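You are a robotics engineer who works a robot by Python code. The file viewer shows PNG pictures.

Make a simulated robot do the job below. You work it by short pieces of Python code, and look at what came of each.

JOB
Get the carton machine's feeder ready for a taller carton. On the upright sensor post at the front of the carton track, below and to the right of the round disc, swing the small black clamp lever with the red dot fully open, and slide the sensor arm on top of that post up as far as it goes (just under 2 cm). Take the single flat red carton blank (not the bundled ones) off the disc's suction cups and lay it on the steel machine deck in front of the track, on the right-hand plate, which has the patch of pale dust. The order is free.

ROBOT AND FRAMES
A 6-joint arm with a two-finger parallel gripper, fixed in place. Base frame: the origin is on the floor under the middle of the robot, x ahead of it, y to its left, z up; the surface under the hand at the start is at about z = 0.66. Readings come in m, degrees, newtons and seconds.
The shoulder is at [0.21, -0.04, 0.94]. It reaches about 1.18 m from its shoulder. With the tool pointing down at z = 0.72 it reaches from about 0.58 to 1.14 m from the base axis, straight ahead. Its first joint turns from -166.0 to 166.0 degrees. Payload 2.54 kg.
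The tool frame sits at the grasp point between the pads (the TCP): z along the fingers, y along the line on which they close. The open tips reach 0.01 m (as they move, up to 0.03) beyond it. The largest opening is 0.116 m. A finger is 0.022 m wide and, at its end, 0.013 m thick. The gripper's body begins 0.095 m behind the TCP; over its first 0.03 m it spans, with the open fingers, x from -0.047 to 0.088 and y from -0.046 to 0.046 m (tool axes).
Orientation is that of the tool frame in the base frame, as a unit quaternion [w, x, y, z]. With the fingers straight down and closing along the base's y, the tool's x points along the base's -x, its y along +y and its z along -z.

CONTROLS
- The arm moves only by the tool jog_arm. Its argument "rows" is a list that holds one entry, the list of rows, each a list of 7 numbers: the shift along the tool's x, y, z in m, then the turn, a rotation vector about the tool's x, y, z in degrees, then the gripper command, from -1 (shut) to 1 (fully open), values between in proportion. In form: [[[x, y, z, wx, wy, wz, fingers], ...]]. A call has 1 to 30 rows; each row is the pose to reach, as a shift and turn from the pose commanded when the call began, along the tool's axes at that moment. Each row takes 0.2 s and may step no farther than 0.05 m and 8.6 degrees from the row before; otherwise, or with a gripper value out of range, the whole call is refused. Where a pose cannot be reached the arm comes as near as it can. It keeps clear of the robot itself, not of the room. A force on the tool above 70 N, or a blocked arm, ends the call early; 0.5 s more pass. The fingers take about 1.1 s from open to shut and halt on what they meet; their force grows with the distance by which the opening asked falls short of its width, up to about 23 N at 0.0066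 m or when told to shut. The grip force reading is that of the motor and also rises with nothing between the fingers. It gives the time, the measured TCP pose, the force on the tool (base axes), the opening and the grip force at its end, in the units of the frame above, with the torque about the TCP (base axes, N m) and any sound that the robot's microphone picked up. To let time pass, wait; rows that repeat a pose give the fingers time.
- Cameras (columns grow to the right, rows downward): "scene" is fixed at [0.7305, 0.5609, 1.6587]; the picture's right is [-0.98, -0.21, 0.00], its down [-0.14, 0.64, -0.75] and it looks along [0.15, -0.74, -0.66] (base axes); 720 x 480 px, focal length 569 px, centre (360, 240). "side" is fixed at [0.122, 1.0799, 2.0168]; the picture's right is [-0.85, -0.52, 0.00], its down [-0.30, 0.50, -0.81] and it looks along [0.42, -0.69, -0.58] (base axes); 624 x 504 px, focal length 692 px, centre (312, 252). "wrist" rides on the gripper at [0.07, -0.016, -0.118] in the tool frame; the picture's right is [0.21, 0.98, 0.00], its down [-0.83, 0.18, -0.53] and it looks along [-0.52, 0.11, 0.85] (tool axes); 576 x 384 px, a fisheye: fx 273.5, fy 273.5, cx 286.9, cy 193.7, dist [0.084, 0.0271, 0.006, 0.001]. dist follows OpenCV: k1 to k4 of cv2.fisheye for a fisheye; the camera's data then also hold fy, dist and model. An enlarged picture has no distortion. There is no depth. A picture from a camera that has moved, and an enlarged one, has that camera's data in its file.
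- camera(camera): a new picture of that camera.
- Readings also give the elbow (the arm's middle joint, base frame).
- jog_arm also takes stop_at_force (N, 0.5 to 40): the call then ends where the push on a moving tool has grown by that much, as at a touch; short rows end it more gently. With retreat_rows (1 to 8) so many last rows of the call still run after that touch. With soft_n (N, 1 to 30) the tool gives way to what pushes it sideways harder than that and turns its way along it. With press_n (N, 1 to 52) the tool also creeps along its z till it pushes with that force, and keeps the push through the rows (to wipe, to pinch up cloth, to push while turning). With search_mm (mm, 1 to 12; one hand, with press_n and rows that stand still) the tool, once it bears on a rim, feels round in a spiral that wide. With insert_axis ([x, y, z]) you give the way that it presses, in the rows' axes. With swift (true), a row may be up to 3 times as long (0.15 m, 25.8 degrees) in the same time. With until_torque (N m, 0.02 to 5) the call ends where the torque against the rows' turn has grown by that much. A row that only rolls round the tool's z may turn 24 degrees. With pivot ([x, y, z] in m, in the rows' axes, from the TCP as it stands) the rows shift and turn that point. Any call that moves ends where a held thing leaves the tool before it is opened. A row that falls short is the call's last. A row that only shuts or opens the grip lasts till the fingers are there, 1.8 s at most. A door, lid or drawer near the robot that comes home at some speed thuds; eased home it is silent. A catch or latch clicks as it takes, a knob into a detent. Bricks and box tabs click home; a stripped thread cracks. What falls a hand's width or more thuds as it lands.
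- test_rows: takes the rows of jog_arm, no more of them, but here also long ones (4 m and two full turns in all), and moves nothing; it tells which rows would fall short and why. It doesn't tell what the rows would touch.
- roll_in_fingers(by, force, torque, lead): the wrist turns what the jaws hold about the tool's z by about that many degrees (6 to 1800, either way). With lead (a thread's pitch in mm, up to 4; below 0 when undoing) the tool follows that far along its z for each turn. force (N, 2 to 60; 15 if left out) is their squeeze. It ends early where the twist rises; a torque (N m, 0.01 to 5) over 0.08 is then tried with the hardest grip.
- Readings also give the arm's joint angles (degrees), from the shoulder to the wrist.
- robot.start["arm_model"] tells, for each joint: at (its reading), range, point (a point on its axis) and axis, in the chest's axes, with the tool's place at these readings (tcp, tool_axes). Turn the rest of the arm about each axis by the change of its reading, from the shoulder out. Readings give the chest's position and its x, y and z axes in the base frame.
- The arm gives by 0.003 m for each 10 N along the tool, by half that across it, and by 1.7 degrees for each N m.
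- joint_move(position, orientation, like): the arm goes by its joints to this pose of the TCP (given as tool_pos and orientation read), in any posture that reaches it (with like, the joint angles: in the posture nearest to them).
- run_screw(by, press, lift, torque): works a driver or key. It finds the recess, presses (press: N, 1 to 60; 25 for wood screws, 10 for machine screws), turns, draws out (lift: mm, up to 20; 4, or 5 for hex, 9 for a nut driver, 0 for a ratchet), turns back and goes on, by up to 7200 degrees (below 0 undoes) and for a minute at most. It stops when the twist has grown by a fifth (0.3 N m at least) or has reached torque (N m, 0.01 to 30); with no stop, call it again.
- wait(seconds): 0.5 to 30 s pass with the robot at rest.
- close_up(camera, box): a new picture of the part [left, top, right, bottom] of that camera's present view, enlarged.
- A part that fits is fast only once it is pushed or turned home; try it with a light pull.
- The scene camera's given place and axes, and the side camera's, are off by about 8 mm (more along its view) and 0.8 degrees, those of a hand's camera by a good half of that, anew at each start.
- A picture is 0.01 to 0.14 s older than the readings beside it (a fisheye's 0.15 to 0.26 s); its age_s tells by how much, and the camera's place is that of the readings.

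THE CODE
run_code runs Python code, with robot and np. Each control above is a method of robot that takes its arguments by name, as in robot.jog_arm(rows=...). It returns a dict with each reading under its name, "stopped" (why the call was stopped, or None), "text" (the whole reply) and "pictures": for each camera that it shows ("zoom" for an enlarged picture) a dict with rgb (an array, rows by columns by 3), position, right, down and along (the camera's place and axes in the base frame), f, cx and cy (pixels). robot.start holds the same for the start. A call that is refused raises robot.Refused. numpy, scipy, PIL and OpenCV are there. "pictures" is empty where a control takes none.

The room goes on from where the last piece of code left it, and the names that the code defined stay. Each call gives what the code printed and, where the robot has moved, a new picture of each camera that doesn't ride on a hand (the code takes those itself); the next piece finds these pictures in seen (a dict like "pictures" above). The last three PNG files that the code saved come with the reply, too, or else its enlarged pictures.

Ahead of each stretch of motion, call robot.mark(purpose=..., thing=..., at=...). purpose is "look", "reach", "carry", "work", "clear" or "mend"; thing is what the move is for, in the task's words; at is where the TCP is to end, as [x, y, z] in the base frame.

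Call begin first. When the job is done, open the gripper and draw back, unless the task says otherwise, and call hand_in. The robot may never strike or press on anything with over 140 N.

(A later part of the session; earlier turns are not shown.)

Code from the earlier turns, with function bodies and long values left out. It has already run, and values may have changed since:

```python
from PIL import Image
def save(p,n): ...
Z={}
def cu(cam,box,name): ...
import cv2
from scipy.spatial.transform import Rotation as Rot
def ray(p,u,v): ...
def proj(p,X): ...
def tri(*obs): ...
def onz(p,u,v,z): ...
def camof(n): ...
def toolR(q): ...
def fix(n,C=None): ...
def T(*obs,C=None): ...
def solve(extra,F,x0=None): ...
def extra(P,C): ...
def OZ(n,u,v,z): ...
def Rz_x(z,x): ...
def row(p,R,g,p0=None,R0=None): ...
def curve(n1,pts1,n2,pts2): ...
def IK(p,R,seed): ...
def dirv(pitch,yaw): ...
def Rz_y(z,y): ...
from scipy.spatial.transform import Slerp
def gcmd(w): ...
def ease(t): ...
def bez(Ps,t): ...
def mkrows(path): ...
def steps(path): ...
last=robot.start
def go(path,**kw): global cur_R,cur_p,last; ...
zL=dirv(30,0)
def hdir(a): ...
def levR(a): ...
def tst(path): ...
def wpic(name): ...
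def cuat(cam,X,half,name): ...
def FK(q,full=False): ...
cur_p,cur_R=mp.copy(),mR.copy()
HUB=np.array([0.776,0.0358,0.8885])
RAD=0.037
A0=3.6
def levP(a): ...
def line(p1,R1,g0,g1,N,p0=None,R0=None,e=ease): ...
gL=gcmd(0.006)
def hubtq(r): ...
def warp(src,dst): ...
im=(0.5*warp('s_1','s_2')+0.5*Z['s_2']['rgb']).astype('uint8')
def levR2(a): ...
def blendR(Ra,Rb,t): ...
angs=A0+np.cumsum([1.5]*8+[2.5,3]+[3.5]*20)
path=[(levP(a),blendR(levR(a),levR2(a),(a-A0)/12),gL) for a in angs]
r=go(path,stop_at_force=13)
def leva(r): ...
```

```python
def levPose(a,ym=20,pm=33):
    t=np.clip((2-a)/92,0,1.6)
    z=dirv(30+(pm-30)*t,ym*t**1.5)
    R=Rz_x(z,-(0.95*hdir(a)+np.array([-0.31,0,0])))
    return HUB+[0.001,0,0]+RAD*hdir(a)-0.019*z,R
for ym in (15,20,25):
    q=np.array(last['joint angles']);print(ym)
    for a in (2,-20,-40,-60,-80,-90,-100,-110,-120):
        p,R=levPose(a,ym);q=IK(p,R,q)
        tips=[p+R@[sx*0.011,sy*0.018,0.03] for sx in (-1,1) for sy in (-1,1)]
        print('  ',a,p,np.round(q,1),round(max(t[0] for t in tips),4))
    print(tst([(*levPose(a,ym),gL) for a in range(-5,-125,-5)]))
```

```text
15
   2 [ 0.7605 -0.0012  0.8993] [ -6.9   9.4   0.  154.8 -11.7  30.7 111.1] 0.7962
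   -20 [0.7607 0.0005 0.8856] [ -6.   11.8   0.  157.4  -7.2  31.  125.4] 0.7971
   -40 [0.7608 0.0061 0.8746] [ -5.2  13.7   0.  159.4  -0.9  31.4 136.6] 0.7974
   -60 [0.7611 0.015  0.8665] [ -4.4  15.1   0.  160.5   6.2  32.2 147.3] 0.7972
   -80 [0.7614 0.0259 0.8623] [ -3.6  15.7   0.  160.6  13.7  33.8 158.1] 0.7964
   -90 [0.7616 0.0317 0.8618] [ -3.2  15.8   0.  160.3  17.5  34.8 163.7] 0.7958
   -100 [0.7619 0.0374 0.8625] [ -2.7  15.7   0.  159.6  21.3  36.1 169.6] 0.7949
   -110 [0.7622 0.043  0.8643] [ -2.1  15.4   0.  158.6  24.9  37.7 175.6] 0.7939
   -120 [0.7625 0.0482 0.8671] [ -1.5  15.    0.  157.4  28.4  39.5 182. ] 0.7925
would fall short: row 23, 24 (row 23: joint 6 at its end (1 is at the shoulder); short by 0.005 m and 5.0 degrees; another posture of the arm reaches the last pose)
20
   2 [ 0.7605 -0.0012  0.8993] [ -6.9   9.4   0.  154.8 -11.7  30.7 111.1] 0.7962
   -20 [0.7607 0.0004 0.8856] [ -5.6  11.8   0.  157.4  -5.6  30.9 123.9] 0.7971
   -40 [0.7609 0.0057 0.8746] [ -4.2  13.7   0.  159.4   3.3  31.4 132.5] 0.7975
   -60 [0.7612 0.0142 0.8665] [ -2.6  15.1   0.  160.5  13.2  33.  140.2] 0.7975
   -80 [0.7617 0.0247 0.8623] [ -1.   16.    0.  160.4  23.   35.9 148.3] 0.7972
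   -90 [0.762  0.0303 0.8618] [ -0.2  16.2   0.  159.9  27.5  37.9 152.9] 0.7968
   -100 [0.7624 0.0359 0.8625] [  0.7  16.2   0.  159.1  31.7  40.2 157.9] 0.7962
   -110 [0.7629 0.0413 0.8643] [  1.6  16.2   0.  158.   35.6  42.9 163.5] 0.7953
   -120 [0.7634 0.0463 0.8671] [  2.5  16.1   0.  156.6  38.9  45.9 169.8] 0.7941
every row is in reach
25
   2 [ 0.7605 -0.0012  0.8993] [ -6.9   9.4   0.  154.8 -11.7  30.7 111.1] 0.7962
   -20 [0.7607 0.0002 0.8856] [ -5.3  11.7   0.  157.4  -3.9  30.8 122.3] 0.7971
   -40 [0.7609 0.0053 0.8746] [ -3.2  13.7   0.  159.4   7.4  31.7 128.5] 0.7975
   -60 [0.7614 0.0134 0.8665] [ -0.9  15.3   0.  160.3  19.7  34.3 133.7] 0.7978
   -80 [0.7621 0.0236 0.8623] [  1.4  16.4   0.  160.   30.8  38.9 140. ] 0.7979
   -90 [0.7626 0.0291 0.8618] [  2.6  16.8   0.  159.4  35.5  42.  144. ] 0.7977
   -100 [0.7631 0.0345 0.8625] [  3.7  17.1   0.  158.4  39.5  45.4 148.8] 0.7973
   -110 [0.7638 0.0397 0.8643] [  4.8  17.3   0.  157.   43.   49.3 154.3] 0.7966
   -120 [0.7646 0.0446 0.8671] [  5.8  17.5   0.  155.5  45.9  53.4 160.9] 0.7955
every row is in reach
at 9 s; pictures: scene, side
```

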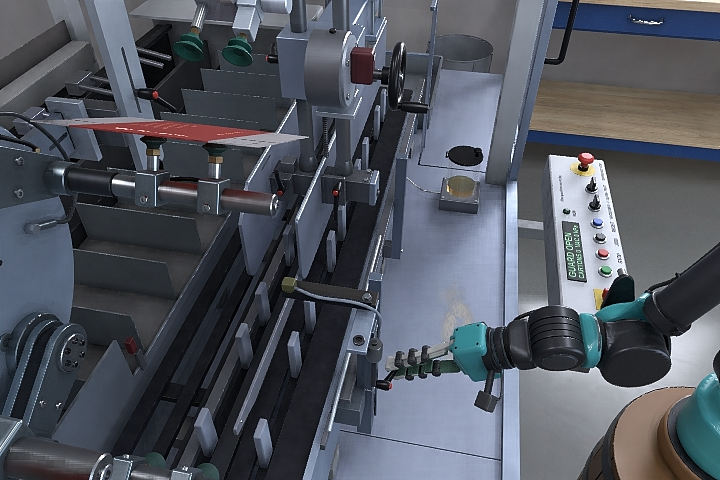

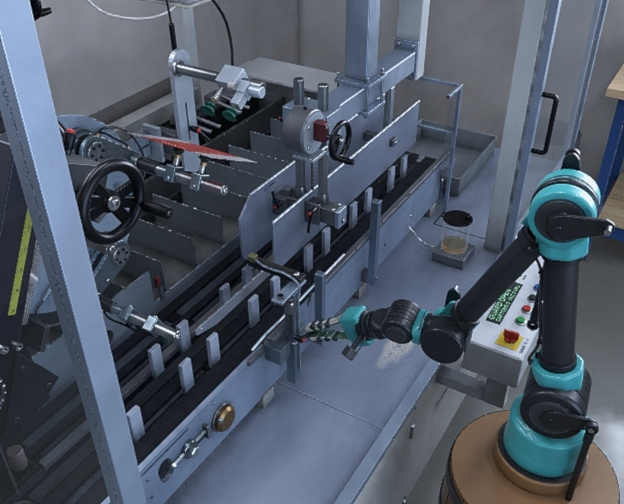

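```python
angs=2-np.cumsum([1.5]*6+[2.5,3]+[3.7]*22)
R_s=cur_R.copy();dR0=levPose(2)[1].T@R_s
path=[]
for a in angs:
    p,R=levPose(a);path.append((p,R@blendR(dR0,np.eye(3),(2-a)/7.5),gL))
print(angs[-1],steps(path))
robot.mark(purpose='work',thing='small black clamp lever with the red dot',at=[float(x) for x in path[-1][0]])
r=go(path,stop_at_force=13)
def leva(r):
    d=np.array(r['tool_pos'])+0.019*toolR(r['orientation'])[:,2]-HUB;return np.degrees(np.arctan2(d[2],-d[1])),np.hypot(d[1],d[2])
print(hubtq(r),leva(r))
cuat('scene',[0.77,0.025,0.88],40,'s_4');cuat('wrist',[0.776,0.03,0.875],55,'w_5');
```

```text
-93.90000000000005 (np.float64(0.0023235647018550673), np.float64(3.379394947929551))
time_s: 11.3
tool_pos: [0.7608, 0.001, 0.8969]
orientation: [0.315, 0.669, 0.547, 0.393]
ft_force: [-0.5, 0.4, 1.6]
wrist_torque: [-0.2, 0.06, 0.16]
gripper_width: 0.0112
finger_force: 14.2
joint angles: [-6.5, 9.7, 0.0, 155.5, -10.6, 30.0, 114.2]
elbow: [0.2858, -0.03, 1.3793]
joints allow a turn about the tool's z of: [50.0, -280.0]
chest position: [0.2106, -0.0006, 0.9387]
chest axes: [[1.0, 0.0, -0.0006], [0.0, 1.0, 0.0001], [0.0006, -0.0001, 1.0]]
stopped in row 7: the force on the tool changed by as much as was asked; the commanded pose now lies on the row's line, as far along as the tool got
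-0.22948000000000002 (np.float64(-1.5952206537321054), np.float64(0.03465253335119075))
at 11 s; pictures: scene, side, s_4.png, w_5.png
```

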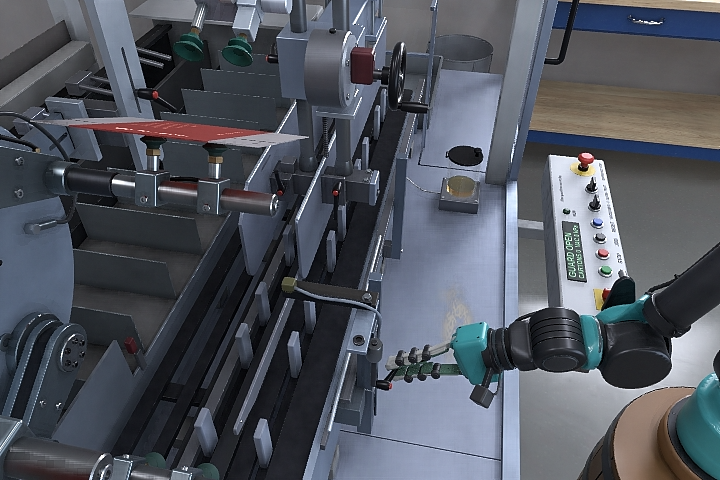

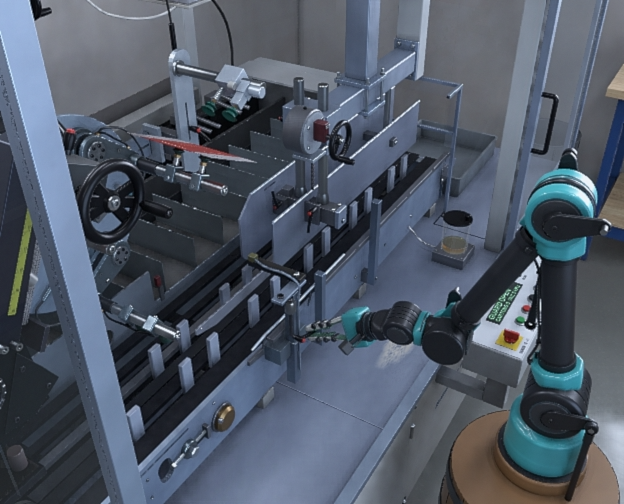

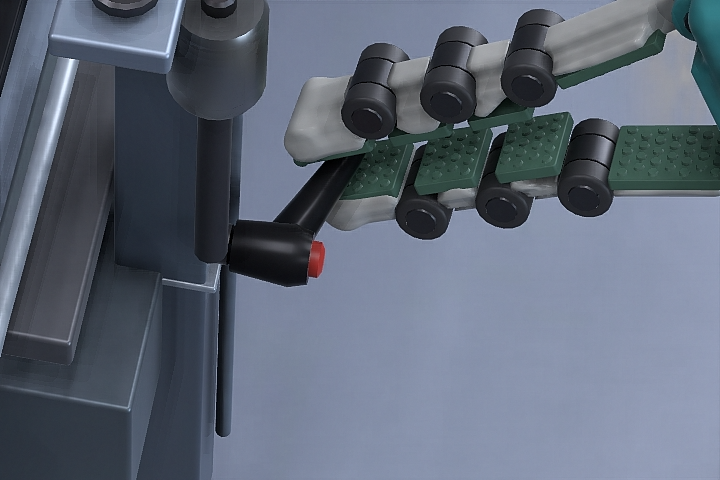

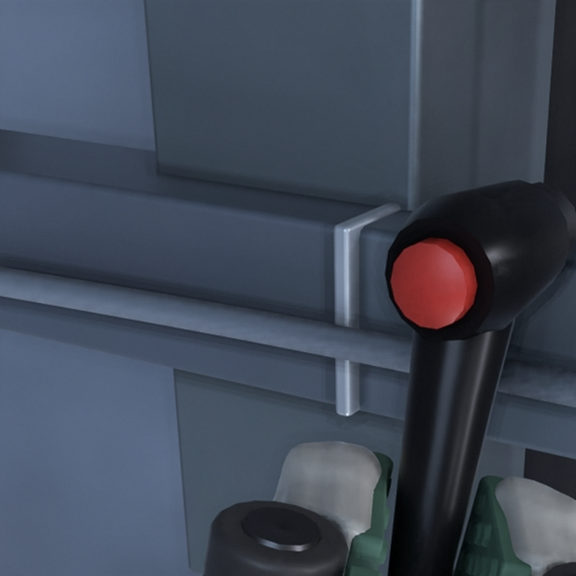

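```python
a=warp('s_1','s_4');b=np.asarray(Z['s_4']['rgb']).astype('uint8');c=warp('s_3','s_4')
sl=(slice(120,310),slice(200,400))
g=lambda im: cv2.cvtColor(im,cv2.COLOR_RGB2GRAY)
ims=[np.dstack([g(a),g(c),g(c)])[sl],np.dstack([g(a),g(b),g(b)])[sl]]
Image.fromarray(np.clip(np.hstack(ims).astype(float)*1.8,0,255).astype('uint8')).resize((1400,665),Image.LANCZOS).save('cmp.png')
cuat('wrist',[0.776,0.01,0.89],60,'w_6');cuat('side',[0.775,0.015,0.89],24,'d_4');
```

```text
at 11 s; pictures: cmp.png, w_6.png, d_4.png
```

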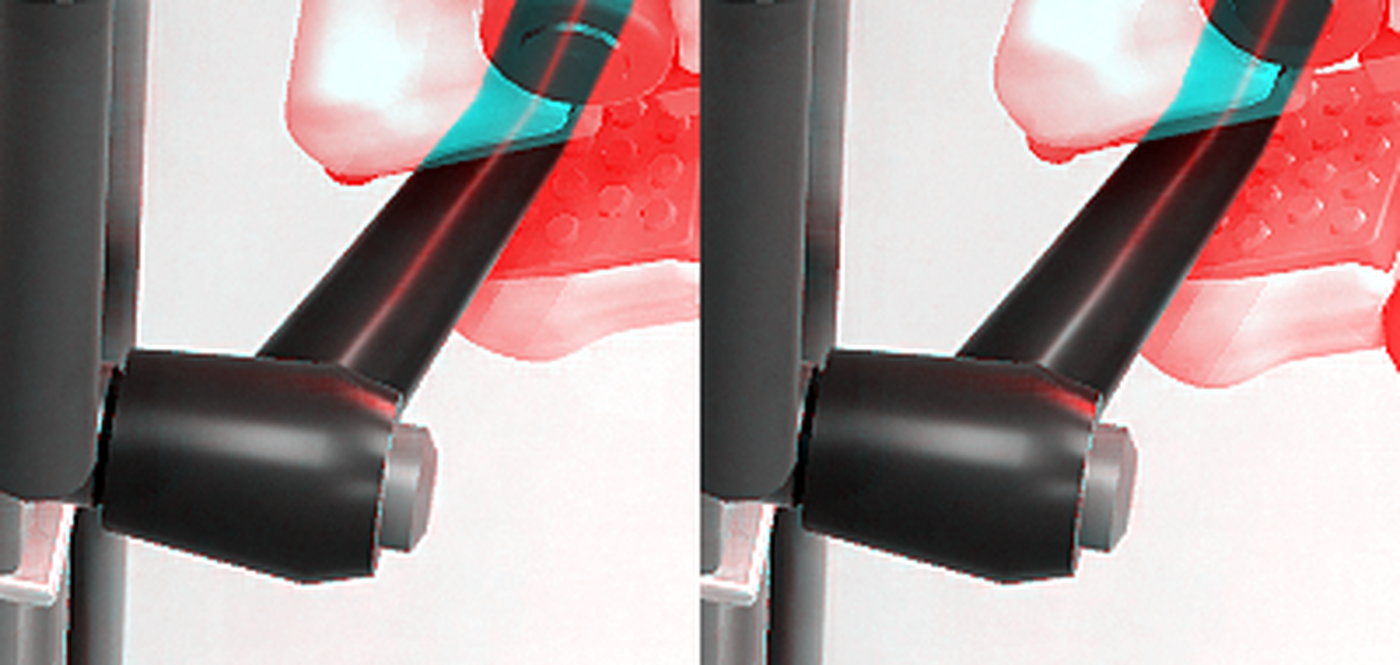

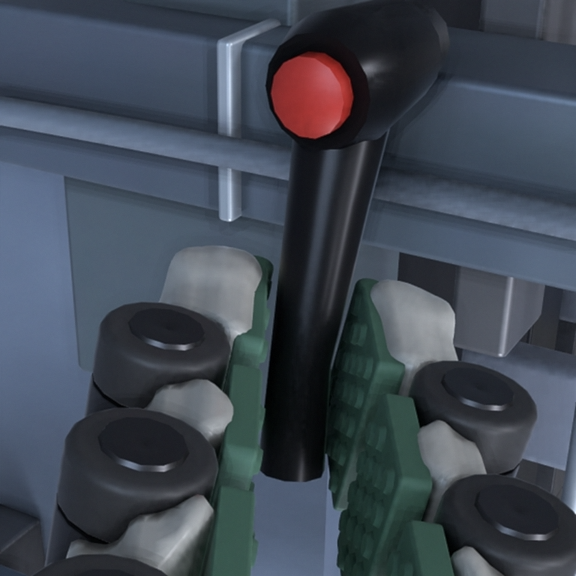

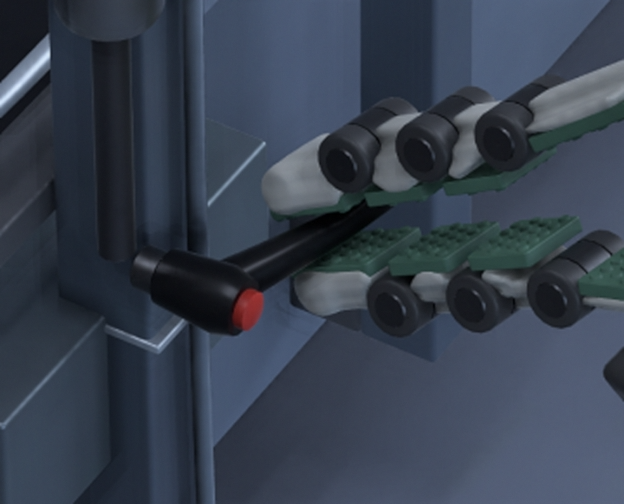

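```python
r=robot.close_up(camera='scene',box=[350,345,425,405]);Z['s_lev2']=r['pictures']['zoom']
def edges(n,Xs):
    # left edge of the handle against the bright deck, in un-zoomed scene pixels
    p=Z[n];im=np.asarray(p['rgb']).astype(float).mean(2);s=p['f']/568.6;out=[]
    from scipy.ndimage import map_coordinates
    for (u0,u1,v) in Xs:
        us=np.linspace(u0,u1,200);vs=np.linspace(v-0.4,v+0.4,9)
        U,V=np.meshgrid(us,vs)
        pr=map_coordinates(im,[(V-240)*s+p['cy']-0.5,(U-360)*s+p['cx']-0.5],order=1).mean(0)
        lo,hi=pr[-20:].mean(),pr[:20].mean();out.append(u0+(u1-u0)*np.mean(np.clip((pr-lo)/(hi-lo),0,1)))
    return np.array(out)
Xs=[]
for v in (379,378,377,376,375,374):
    vz=(v-240)*8-840;uz=330+(280-vz)*(415-330)/(280-182);u=(uz-140)/8+360;Xs.append((u-1.5,u+1.5,v))
Xs.append((379.5,376.5,371.0))
for n in ('s_lev','s_1','s_2','s_3','s_4','s_lev2'): print(n,np.round(edges(n,Xs)-edges('s_lev',Xs),3))
a=np.asarray(Z['s_lev']['rgb']).astype('uint8');b=np.asarray(Z['s_lev2']['rgb']).astype('uint8')
Image.fromarray(np.clip(np.dstack([g(a),g(b),g(b)])[170:390,230:470]*1.8,0,255).astype('uint8')).resize((960,880),Image.LANCZOS).save('cmp.png')
```

```text
s_lev [0. 0. 0. 0. 0. 0. 0.]
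s_1 [-0.016 -0.004  0.008  0.008  0.031  0.016  0.102]
s_2 [ 0.008 -0.009 -0.009 -0.01  -0.011  0.006  0.197]
s_3 [ 0.003 -0.006 -0.004 -0.011 -0.008  0.004  0.185]
s_4 [-0.017  0.    -0.011 -0.003 -0.001 -0.017  0.153]
s_lev2 [-0.046 -0.044 -0.022 -0.031 -0.022 -0.023  0.102]
at 11 s; pictures: cmp.png
```

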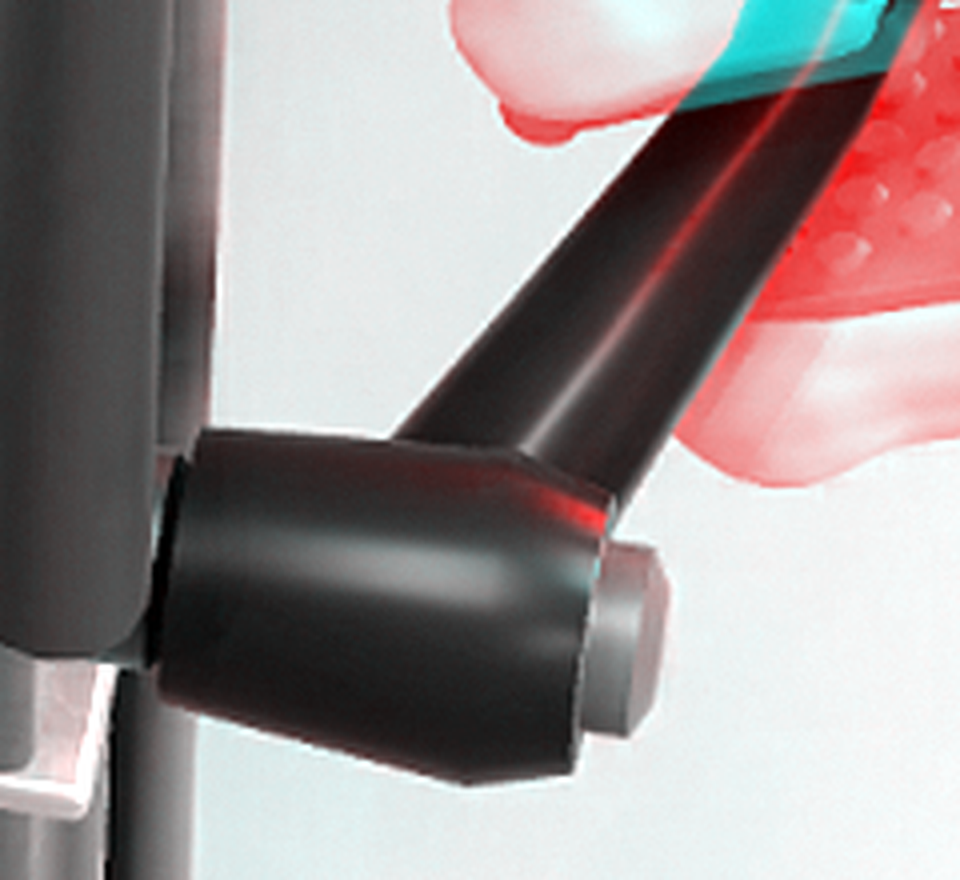

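```python
def levUp(a): return HUB+[0.001,0,0]+0.0362*hdir(a)-0.019*zL,levR2(a)
angs=-1.5+np.cumsum([2]*12+[3]+[3.8]*17)
dR0=levR2(-1.5).T@cur_R;dp0=cur_p-levUp(-1.5)[0]
path=[]
for a in angs:
    p,R=levUp(a);t=np.clip((a+1.5)/8,0,1);path.append((p+dp0*(1-t),R@blendR(dR0,np.eye(3),t),-1))
print(angs[-1],steps(path),dp0)
robot.mark(purpose='work',thing='small black clamp lever with the red dot',at=[float(x) for x in path[-1][0]])
r=go(path,stop_at_force=30)
print(hubtq(r),leva(r))
cuat('scene',[0.77,0.025,0.90],40,'s_5');cuat('wrist',[0.776,0.03,0.90],60,'w_7');
```

```text
90.09999999999997 (np.float64(0.0024004349153293413), np.float64(5.401490679348098)) [ 0.0003  0.0014 -0.0002]
time_s: 13.6
tool_pos: [0.7607, 0.0, 0.9002]
orientation: [0.349, 0.615, 0.613, 0.352]
ft_force: [0.7, 2.5, -3.7]
wrist_torque: [0.2, -0.04, 0.02]
gripper_width: 0.0117
finger_force: 22.3
joint angles: [-6.8, 8.9, 0.0, 153.9, -11.0, 31.2, 103.1]
elbow: [0.2765, -0.032, 1.381]
joints allow a turn about the tool's z of: [70.0, -270.0]
chest position: [0.2108, -0.0006, 0.9386]
chest axes: [[1.0, -0.0001, -0.0008], [0.0001, 1.0, 0.0], [0.0008, 0.0, 1.0]]
stopped in row 9: the force on the tool changed by as much as was asked; the commanded pose now lies on the row's line, as far along as the tool got
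0.33246999999999993 (np.float64(3.2646826359037955), np.float64(0.03581475236085341))
at 14 s; pictures: scene, side, s_5.png, w_7.png
```

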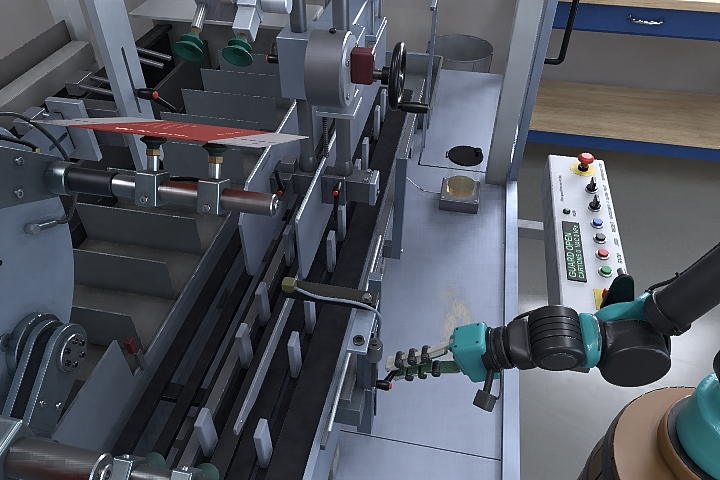

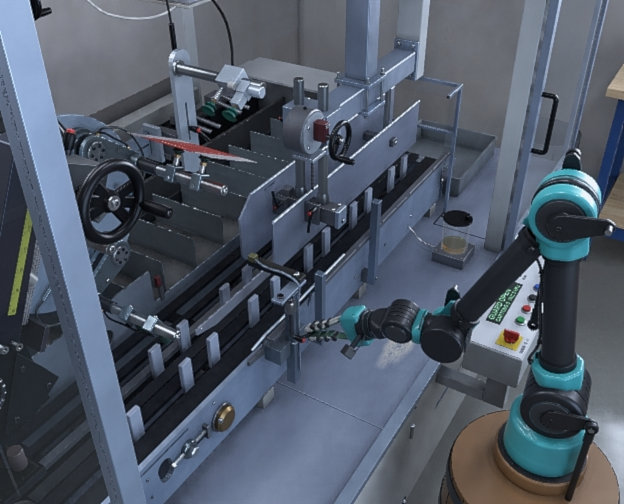

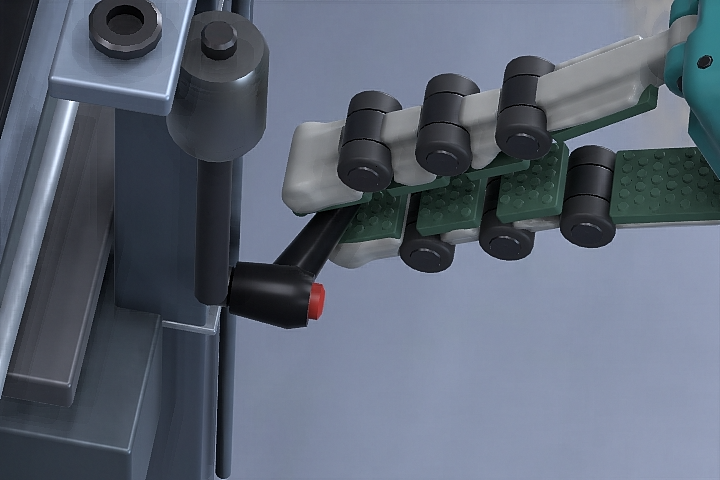

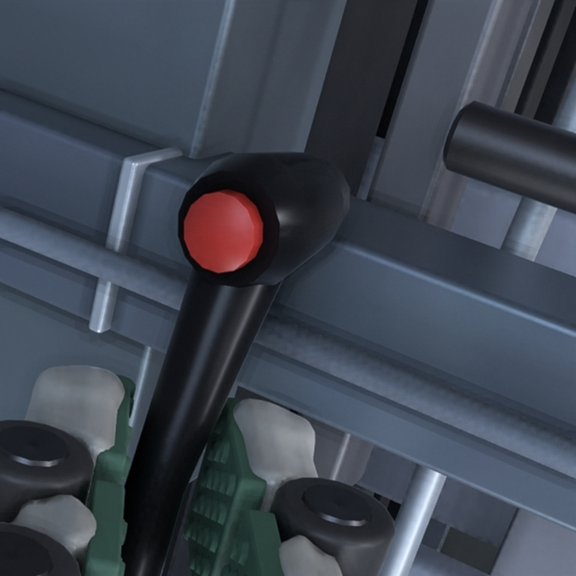

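```python
r=robot.close_up(camera='scene',box=[350,345,425,405]);Z['s_lev3']=r['pictures']['zoom']
for n in ('s_lev2','s_5','s_lev3'): print(n,np.round(edges(n,Xs)-edges('s_lev',Xs),3))
# expected edge shift per degree
for da in (1,):
    X0=np.array([0.783,0.0358,0.8885])+0.02*hdir(3.6);X1=np.array([0.783,0.0358,0.8885])+0.02*hdir(3.6+da)
    print(proj(fix('scene'),X1)-proj(fix('scene'),X0))
cuat('side',[0.79,0.03,0.89],22,'d_5');wpic('w8');
```

```text
s_lev2 [-0.046 -0.044 -0.022 -0.031 -0.022 -0.023  0.102]
s_5 [-0.019 -0.007 -0.005 -0.022 -0.02   0.002  0.155]
s_lev3 [-0.044 -0.046 -0.028 -0.028 -0.034 -0.034  0.103]
[ 0.006  -0.1137]
at 14 s; pictures: d_5.png, w8.png
```

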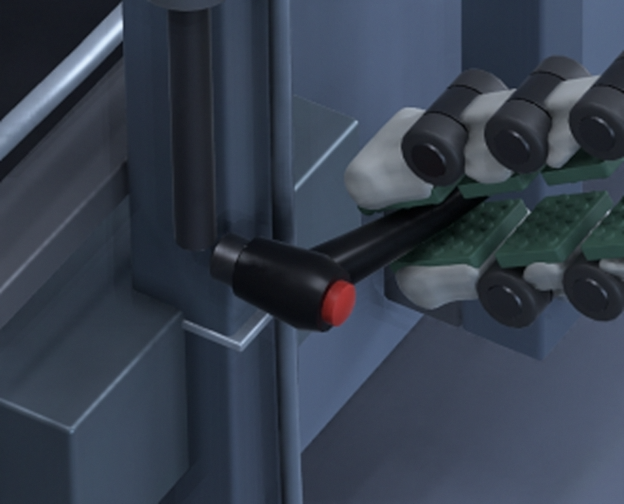

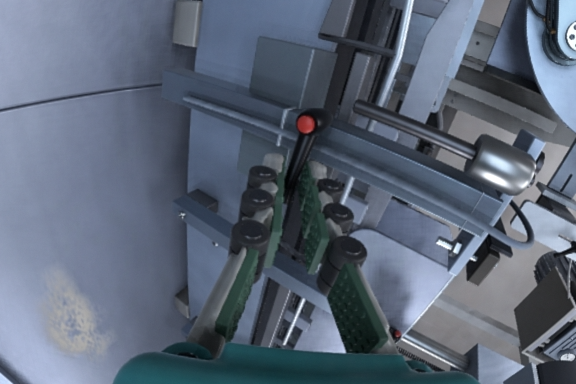

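```python
RAD=0.0362
a_s=3.2
angs=a_s-np.cumsum([2]*11+[3]+[3.9]*18)
p_s,R_s=levPose(a_s);dR0=R_s.T@cur_R;dp0=cur_p-p_s
path=[]
for a in angs:
    p,R=levPose(a);t=np.clip((a_s-a)/14,0,1);path.append((p+dp0*(1-t),R@blendR(dR0,np.eye(3),t),-1))
print(angs[-1],steps(path),dp0)
robot.mark(purpose='work',thing='small black clamp lever with the red dot',at=[float(x) for x in path[-1][0]])
r=go(path,stop_at_force=30)
print(hubtq(r),leva(r))
cuat('scene',[0.77,0.025,0.88],40,'s_6');cuat('wrist',[0.776,0.03,0.88],60,'w_9');
```

```text
-92.00000000000003 (np.float64(0.002359463226991264), np.float64(3.5486896842538815)) [0.0002 0.0003 0.0002]
time_s: 15.8
tool_pos: [0.7604, 0.0012, 0.8991]
orientation: [0.298, 0.685, 0.529, 0.403]
ft_force: [-3.1, 2.4, 4.6]
wrist_torque: [-0.3, 0.01, 0.27]
gripper_width: 0.0128
finger_force: 23.0
joint angles: [-6.3, 9.5, 0.0, 155.2, -8.8, 30.2, 116.2]
elbow: [0.2836, -0.0305, 1.3792]
joints allow a turn about the tool's z of: [50.0, -290.0]
chest position: [0.2105, -0.0006, 0.9387]
chest axes: [[1.0, -0.0001, -0.0005], [0.0001, 1.0, 0.0], [0.0005, 0.0, 1.0]]
stopped in row 9: the force on the tool changed by as much as was asked; the commanded pose now lies on the row's line, as far along as the tool got
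-0.4549800000000001 (np.float64(1.9117705354078776), np.float64(0.034275008026046515))
at 16 s; pictures: scene, side, s_6.png, w_9.png
```

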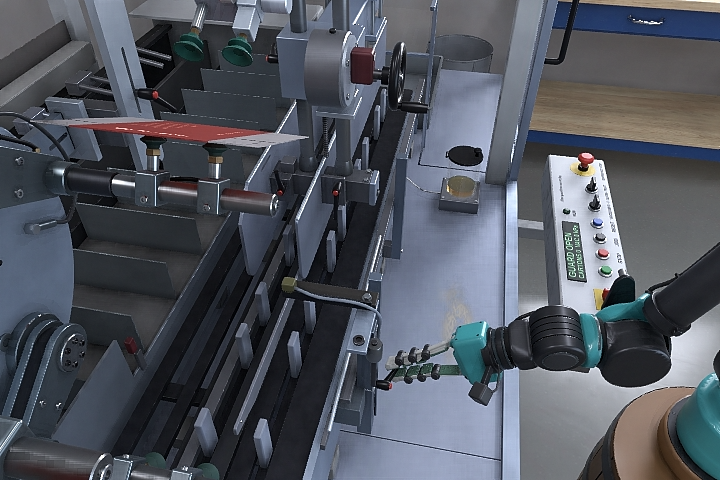

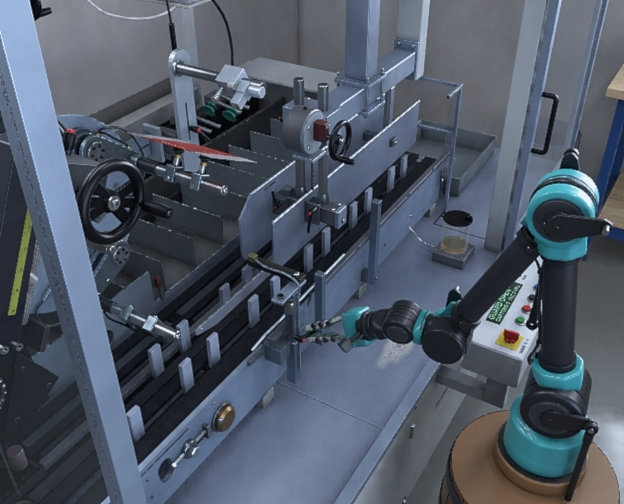

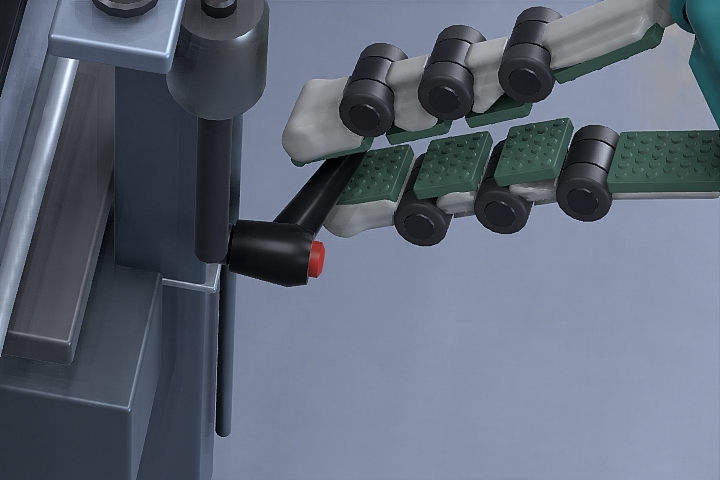

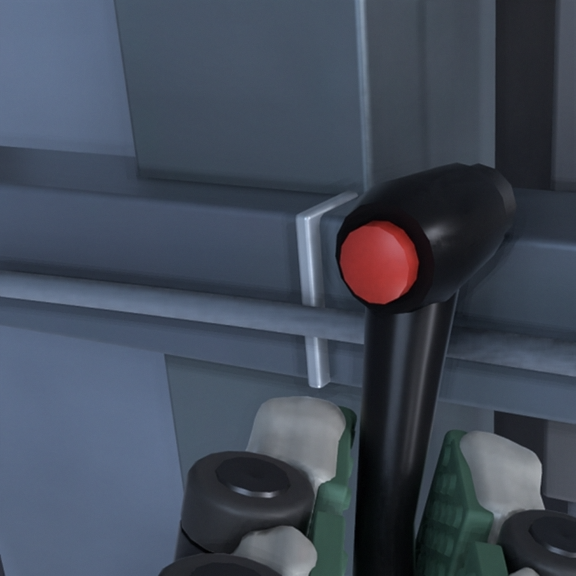

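```python
d=np.array([-0.89,0.46,0])
Rt=Rot.from_rotvec([0,0,-np.radians(12)]).as_matrix()@levR2(3)
path=line(cur_p+0.010*d,Rt,-1,-1,8,e=lambda t:t)
robot.mark(purpose='work',thing='small black clamp lever with the red dot',at=[float(x) for x in path[-1][0]])
r=go(path,stop_at_force=15)
print(hubtq(r),leva(r))
cuat('scene',[0.77,0.025,0.88],40,'s_7');cuat('wrist',[0.776,0.02,0.89],60,'w_10');
print(np.round(edges('s_7',Xs)-edges('s_lev',Xs),3))
```

```text
time_s: 17.6
tool_pos: [0.7613, 0.0035, 0.8981]
orientation: [0.346, 0.694, 0.517, 0.364]
ft_force: [1.7, 0.3, 2.1]
wrist_torque: [-0.37, 0.02, 0.12]
gripper_width: 0.012
finger_force: 22.7
joint angles: [-11.5, 10.1, 0.0, 154.9, -28.8, 34.4, 133.5]
elbow: [0.2866, -0.022, 1.3763]
joints allow a turn about the tool's z of: [40.0, -300.0]
chest position: [0.2105, -0.0004, 0.9387]
chest axes: [[1.0, 0.0001, -0.0007], [-0.0001, 1.0, 0.0], [0.0007, 0.0, 1.0]]
stopped in row 7: the force on the tool changed by as much as was asked; the commanded pose now lies on the row's line, as far along as the tool got
-0.41040000000000004 (np.float64(0.28951025263462715), np.float64(0.03427176411184343))
[-0.015 -0.016  0.002  0.004 -0.001 -0.006  0.181]
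at 18 s; pictures: scene, side, s_7.png, w_10.png
```

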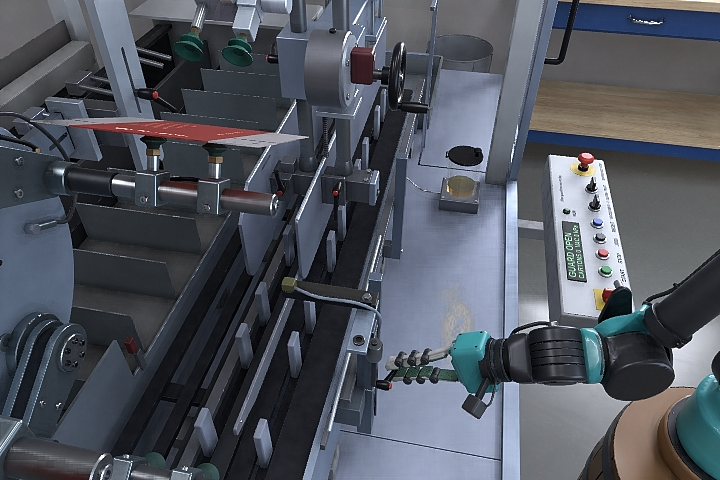

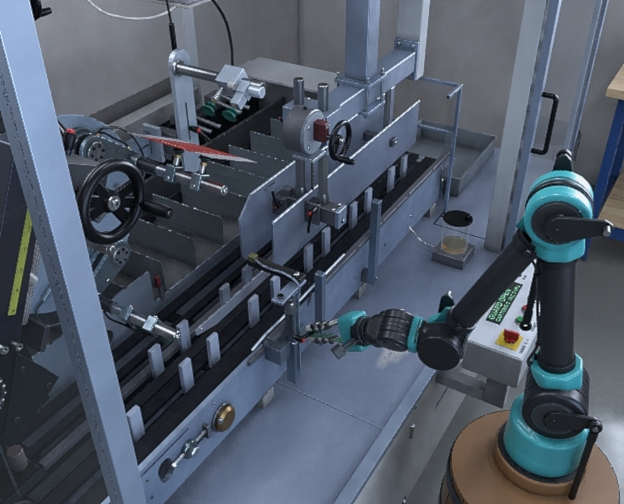

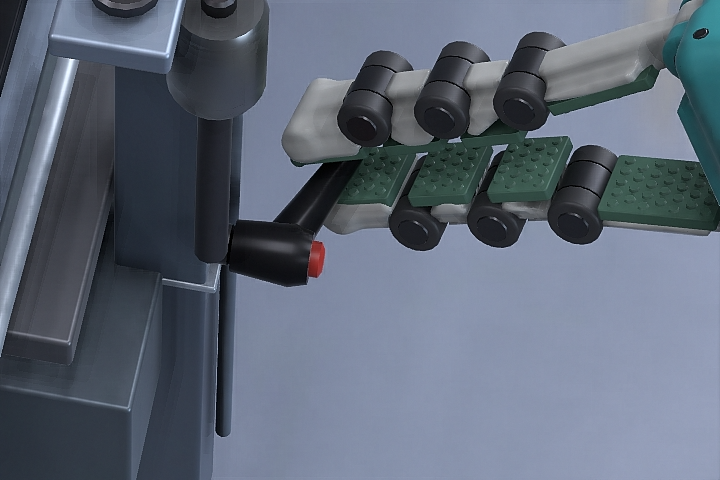

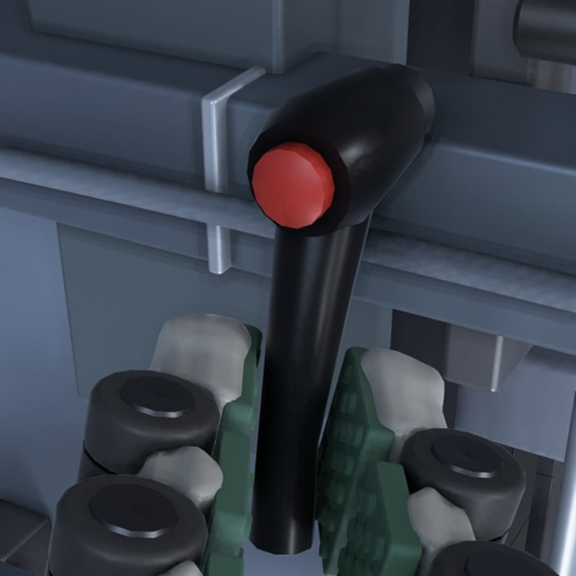

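```python
def levUp(a,rad=0.0365): return HUB+[0.001,0,0]+rad*hdir(a)-0.019*zL,levR2(a)
path=line(*levUp(4),-1,-1,4)
for a in np.linspace(4,27,9)[1:]:
    path.append((levUp(a)[0],levR2(4+(a-4)*0.35),-1))
path+= [path[-1]]*2
print(steps(path))
robot.mark(purpose='work',thing='small black clamp lever with the red dot',at=[float(x) for x in path[-1][0]])
r=go(path)
print(hubtq(r),leva(r))
cuat('scene',[0.77,0.025,0.89],40,'s_8');cuat('wrist',[0.776,0.02,0.895],60,'w_11');
print(np.round(edges('s_8',Xs)-edges('s_lev',Xs),3))
```

```text
(np.float64(0.0018313127456619776), np.float64(3.2400198546688315))
time_s: 20.5
tool_pos: [0.762, 0.0007, 0.8998]
orientation: [0.339, 0.621, 0.613, 0.352]
ft_force: [-1.7, 2.2, -4.9]
wrist_torque: [0.1, 0.18, -0.07]
gripper_width: 0.012
finger_force: 23.0
joint angles: [-6.5, 8.4, 0.0, 153.1, -9.4, 31.8, 102.5]
elbow: [0.2752, -0.0319, 1.3802]
joints allow a turn about the tool's z of: [70.0, -270.0]
chest position: [0.2109, -0.0005, 0.9386]
chest axes: [[1.0, 0.0, -0.001], [0.0, 1.0, 0.0], [0.001, 0.0, 1.0]]
stopped in row 12: the held thing left the tool; the commanded pose is now the measured one
0.27659999999999985 (np.float64(2.2532488611840664), np.float64(0.034927286415924484))
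[-0.014 -0.014 -0.014 -0.023 -0.022 -0.016  0.158]
at 21 s; pictures: scene, side, s_8.png, w_11.png
```

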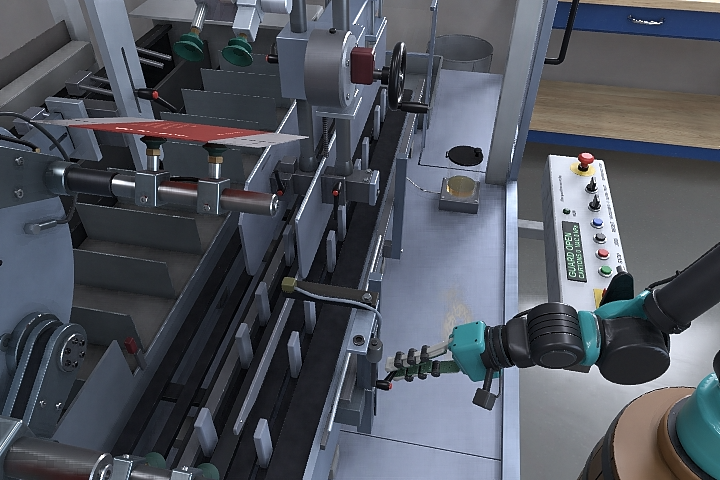

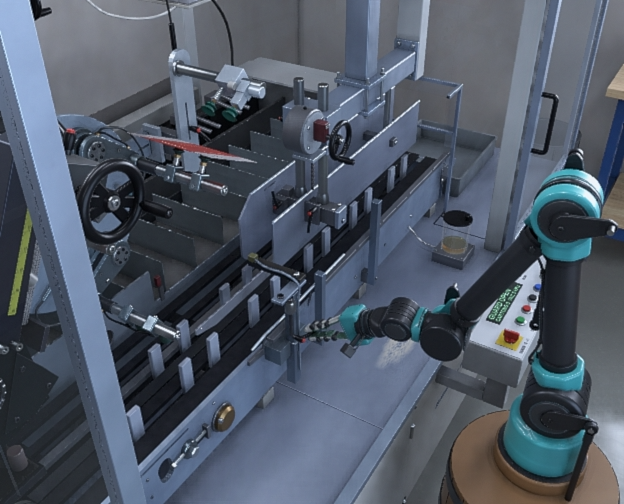

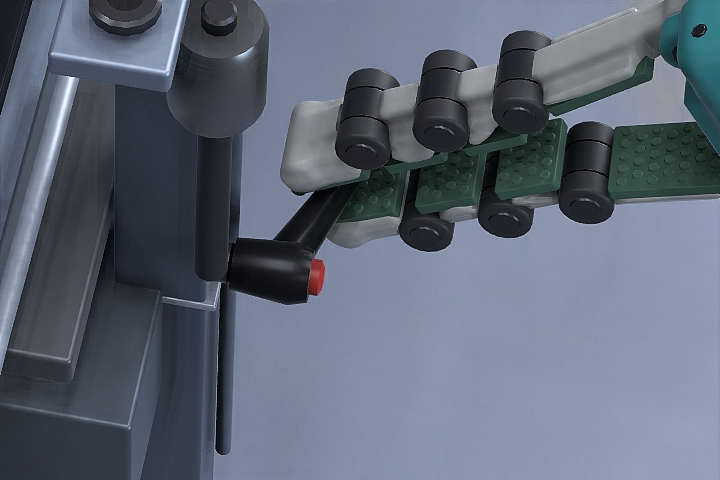

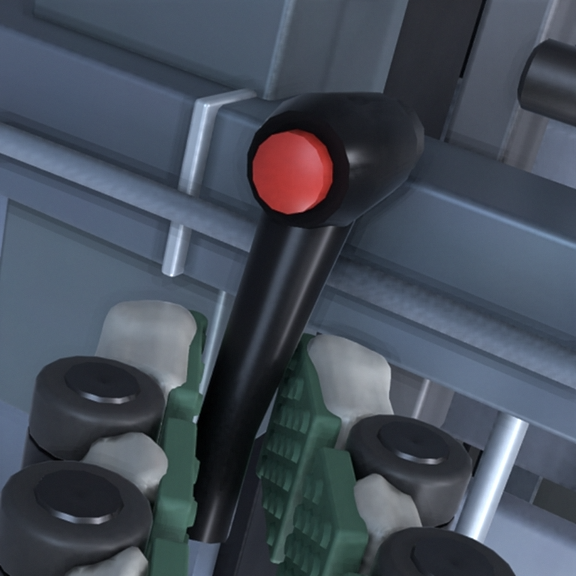

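```python
RAD=0.0365
path=[]
a_s=2.2
dR0=levPose(a_s)[1].T@cur_R;dp0=cur_p-levPose(a_s)[0]
for a in np.linspace(a_s,-26,11)[1:]:
    t=np.clip((a_s-a)/14,0,1)
    path.append((levPose(a)[0]+dp0*(1-t),levPose(a_s+(a-a_s)*0.35)[1]@blendR(dR0,np.eye(3),t),-1))
path+=[path[-1]]*2
print(steps(path))
robot.mark(purpose='work',thing='small black clamp lever with the red dot',at=[float(x) for x in path[-1][0]])
r=go(path)
print(hubtq(r),leva(r))
cuat('scene',[0.77,0.025,0.89],40,'s_9');cuat('wrist',[0.776,0.02,0.885],60,'w_12');
print(np.round(edges('s_9',Xs)-edges('s_lev',Xs),3))
```

```text
(np.float64(0.0019014587984413037), np.float64(2.1364069678980364))
time_s: 23.0
tool_pos: [0.7594, 0.0007, 0.894]
orientation: [0.311, 0.68, 0.522, 0.411]
ft_force: [11.0, -5.6, 42.2]
mean force: [9.77, -5.03, 42.22]
wrist_torque: [-0.33, -0.67, 0.17]
gripper_width: 0.0106
finger_force: 23.2
joint angles: [-7.0, 11.8, 0.0, 158.3, -12.2, 28.7, 119.2]
elbow: [0.2993, -0.0279, 1.3766]
joints allow a turn about the tool's z of: [50.0, -290.0]
chest position: [0.2097, 0.0, 0.9399]
chest axes: [[1.0, -0.0001, 0.0001], [0.0001, 1.0, 0.0005], [-0.0001, -0.0005, 1.0]]
-1.7509499999999996 (np.float64(-5.568736439912574), np.float64(0.035149593744422815))
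[0.23  0.296 0.35  0.389 0.459 0.551 0.155]
at 23 s; pictures: scene, side, s_9.png, w_12.png
```

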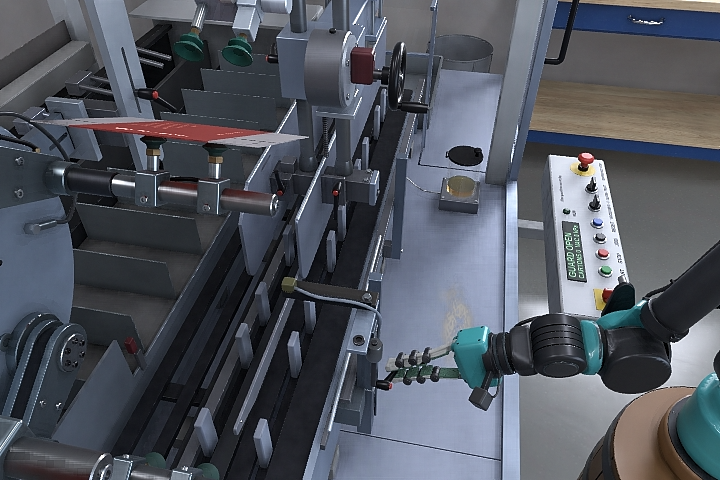

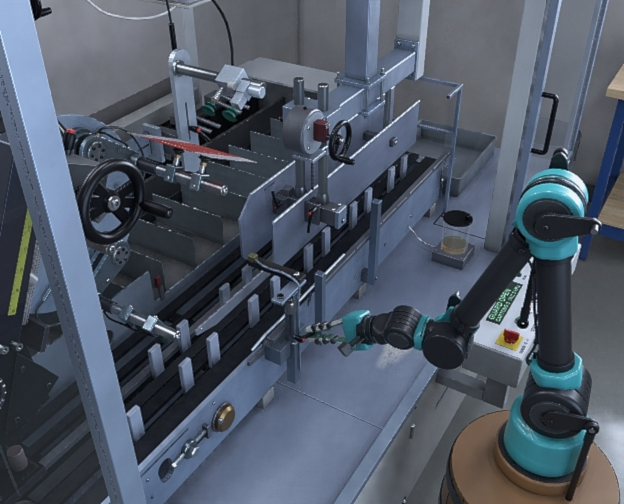

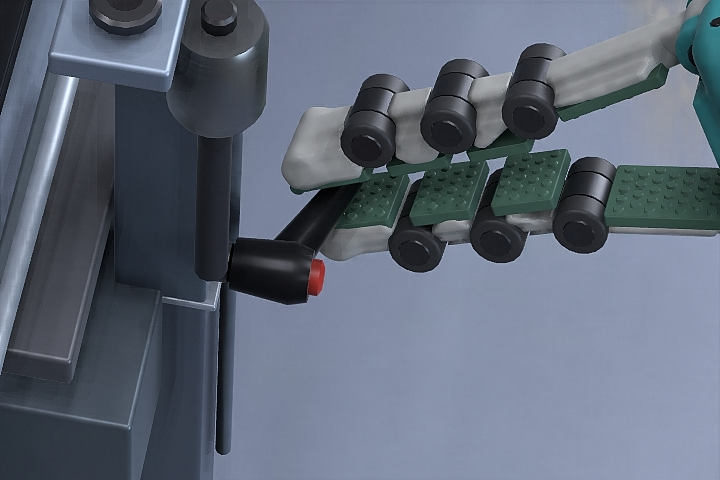

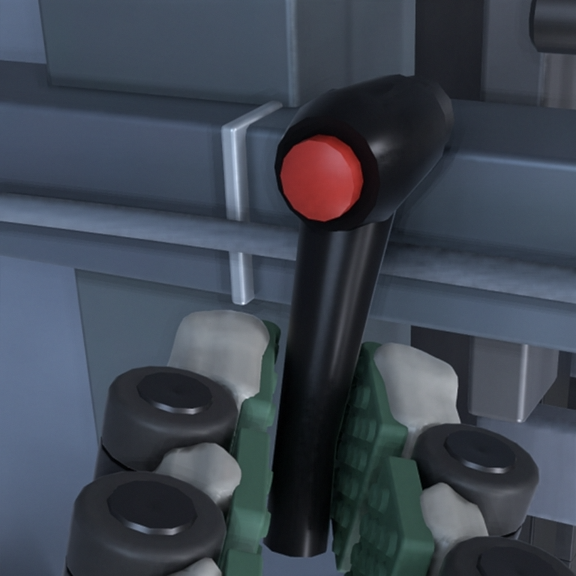

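```python
def tang(a): a=np.radians(a);return -np.array([0,np.sin(a),np.cos(a)])
RAD=0.0362
def levCmd(a,lead=0.012,ym=18): return levPose(a,ym)[0]+lead*tang(a),levPose(a-2,ym)[1]
def arc(a0,a1,N,lead=0.012,g=-1):
    p0,R0=levCmd(a0,lead);dp=cur_p-p0;dR=R0.T@cur_R;out=[]
    for i,a in enumerate(np.linspace(a0,a1,N+1)[1:]):
        p,R=levCmd(a,lead);t=min(1,(i+1)/4);out.append((p+dp*(1-t),R@blendR(dR,np.eye(3),t),g))
    print('dp',dp,'dR',np.degrees(Rot.from_matrix(dR).magnitude()));return out
path=arc(-5.6,-45,12);print(steps(path))
robot.mark(purpose='work',thing='small black clamp lever with the red dot',at=[float(x) for x in levPose(-90,18)[0]])
r=go(path)
print(hubtq(r),leva(r))
cuat('scene',[0.77,0.025,0.88],40,'s_10');cuat('wrist',[0.776,0.02,0.875],60,'w_13');
```

```text
dp [ 0.0001  0.0012 -0.0003] dR 0.090131372760569
(np.float64(0.0020790303887594), np.float64(2.857109492183528))
time_s: 25.7
tool_pos: [0.761, 0.0143, 0.8688]
orientation: [0.13, 0.805, 0.322, 0.482]
ft_force: [4.5, -11.1, 8.8]
wrist_torque: [0.36, -0.44, -0.33]
gripper_width: 0.0115
finger_force: 22.8
joint angles: [-5.0, 15.7, 0.0, 162.2, 2.9, 30.2, 139.8]
elbow: [0.3298, -0.0276, 1.3679]
joints allow a turn about the tool's z of: [30.0, -310.0]
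chest position: [0.2099, -0.0009, 0.9385]
chest axes: [[1.0, 0.0, -0.0006], [0.0, 1.0, 0.0009], [0.0006, -0.0009, 1.0]]
-0.014319999999999389 (np.float64(-56.18999806279789), np.float64(0.035189265904160945))
at 26 s; pictures: scene, side, s_10.png, w_13.png
```

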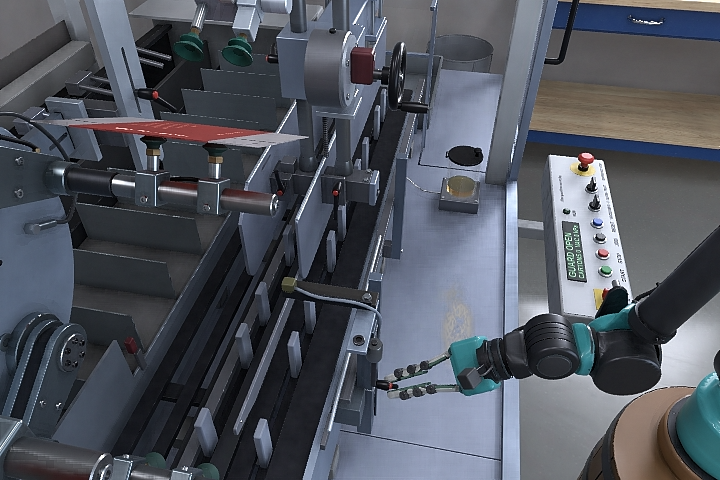

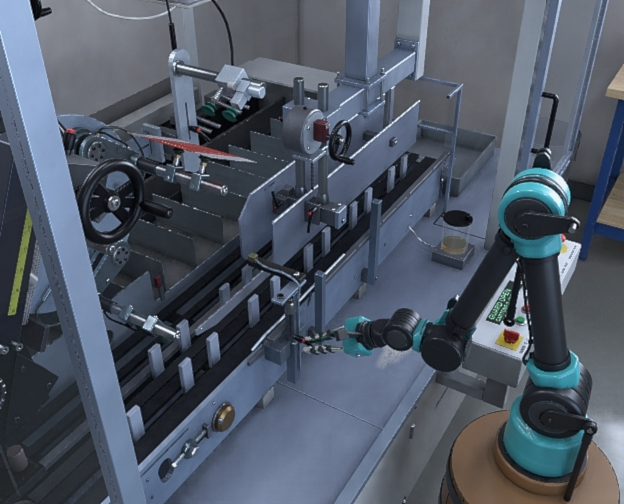

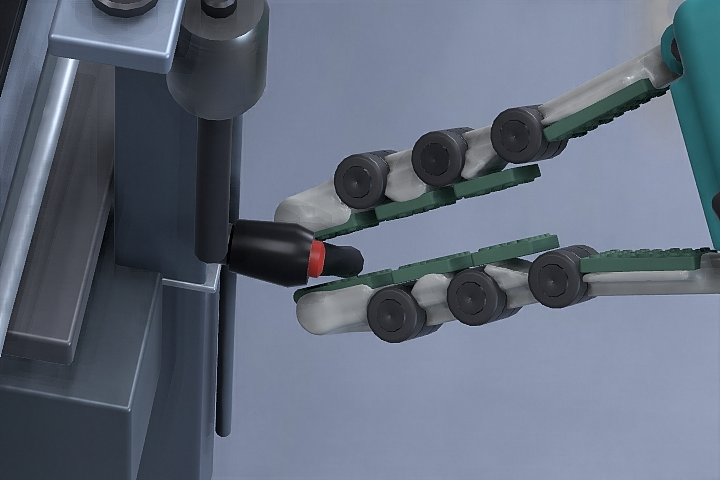

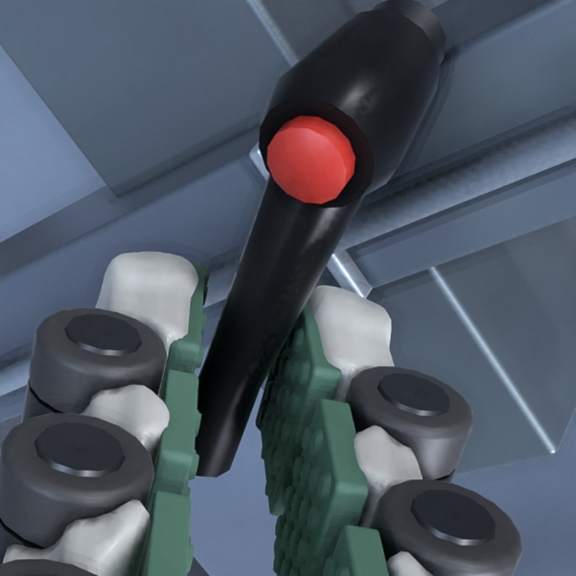

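```python
RAD=0.0358
path=line(*levPose(-64,20),-1,gcmd(0.006),4,e=lambda t:t)
r=go(path);print(hubtq(r),leva(r))
path=[(*levPose(a,20),gcmd(0.006)) for a in np.arange(-67,-119,-3)]
r=go(path,stop_at_force=14)
print(hubtq(r),leva(r))
cuat('scene',[0.77,0.035,0.87],40,'s_11');cuat('wrist',[0.776,0.036,0.87],60,'w_14');
```

```text
time_s: 27.0
tool_pos: [0.7598, 0.0166, 0.8675]
orientation: [0.034, 0.84, 0.242, 0.485]
ft_force: [1.5, -3.7, 0.6]
wrist_torque: [-0.03, -0.01, -0.05]
gripper_width: 0.0102
finger_force: 12.1
joint angles: [-2.3, 15.0, 0.0, 160.6, 15.1, 33.1, 142.0]
elbow: [0.3266, -0.0331, 1.373]
joints allow a turn about the tool's z of: [30.0, -310.0]
chest position: [0.2103, 0.0005, 0.9394]
chest axes: [[1.0, 0.0001, -0.0008], [-0.0001, 1.0, 0.0004], [0.0008, -0.0004, 1.0]]
-0.08497999999999964 (np.float64(-62.97017199858896), np.float64(0.0348265127737305))
time_s: 29.3
tool_pos: [0.7611, 0.0251, 0.8647]
orientation: [-0.07, 0.869, 0.133, 0.472]
ft_force: [-0.3, -3.4, 0.0]
wrist_torque: [-0.4, -0.12, 0.07]
gripper_width: 0.0121
finger_force: 22.8
joint angles: [-0.6, 15.1, 0.0, 159.5, 23.7, 36.4, 151.1]
elbow: [0.3243, -0.0401, 1.3713]
joints allow a turn about the tool's z of: [20.0, -320.0]
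chest position: [0.2103, 0.0006, 0.9395]
chest axes: [[1.0, 0.0002, -0.0007], [-0.0002, 1.0, 0.0004], [0.0007, -0.0004, 1.0]]
stopped in row 9: the force on the tool changed by as much as was asked; the commanded pose now lies on the row's line, as far along as the tool got
-0.4441299999999998 (np.float64(-80.02693075234365), np.float64(0.03467661486605551))
at 29 s; pictures: scene, side, s_11.png, w_14.png
```

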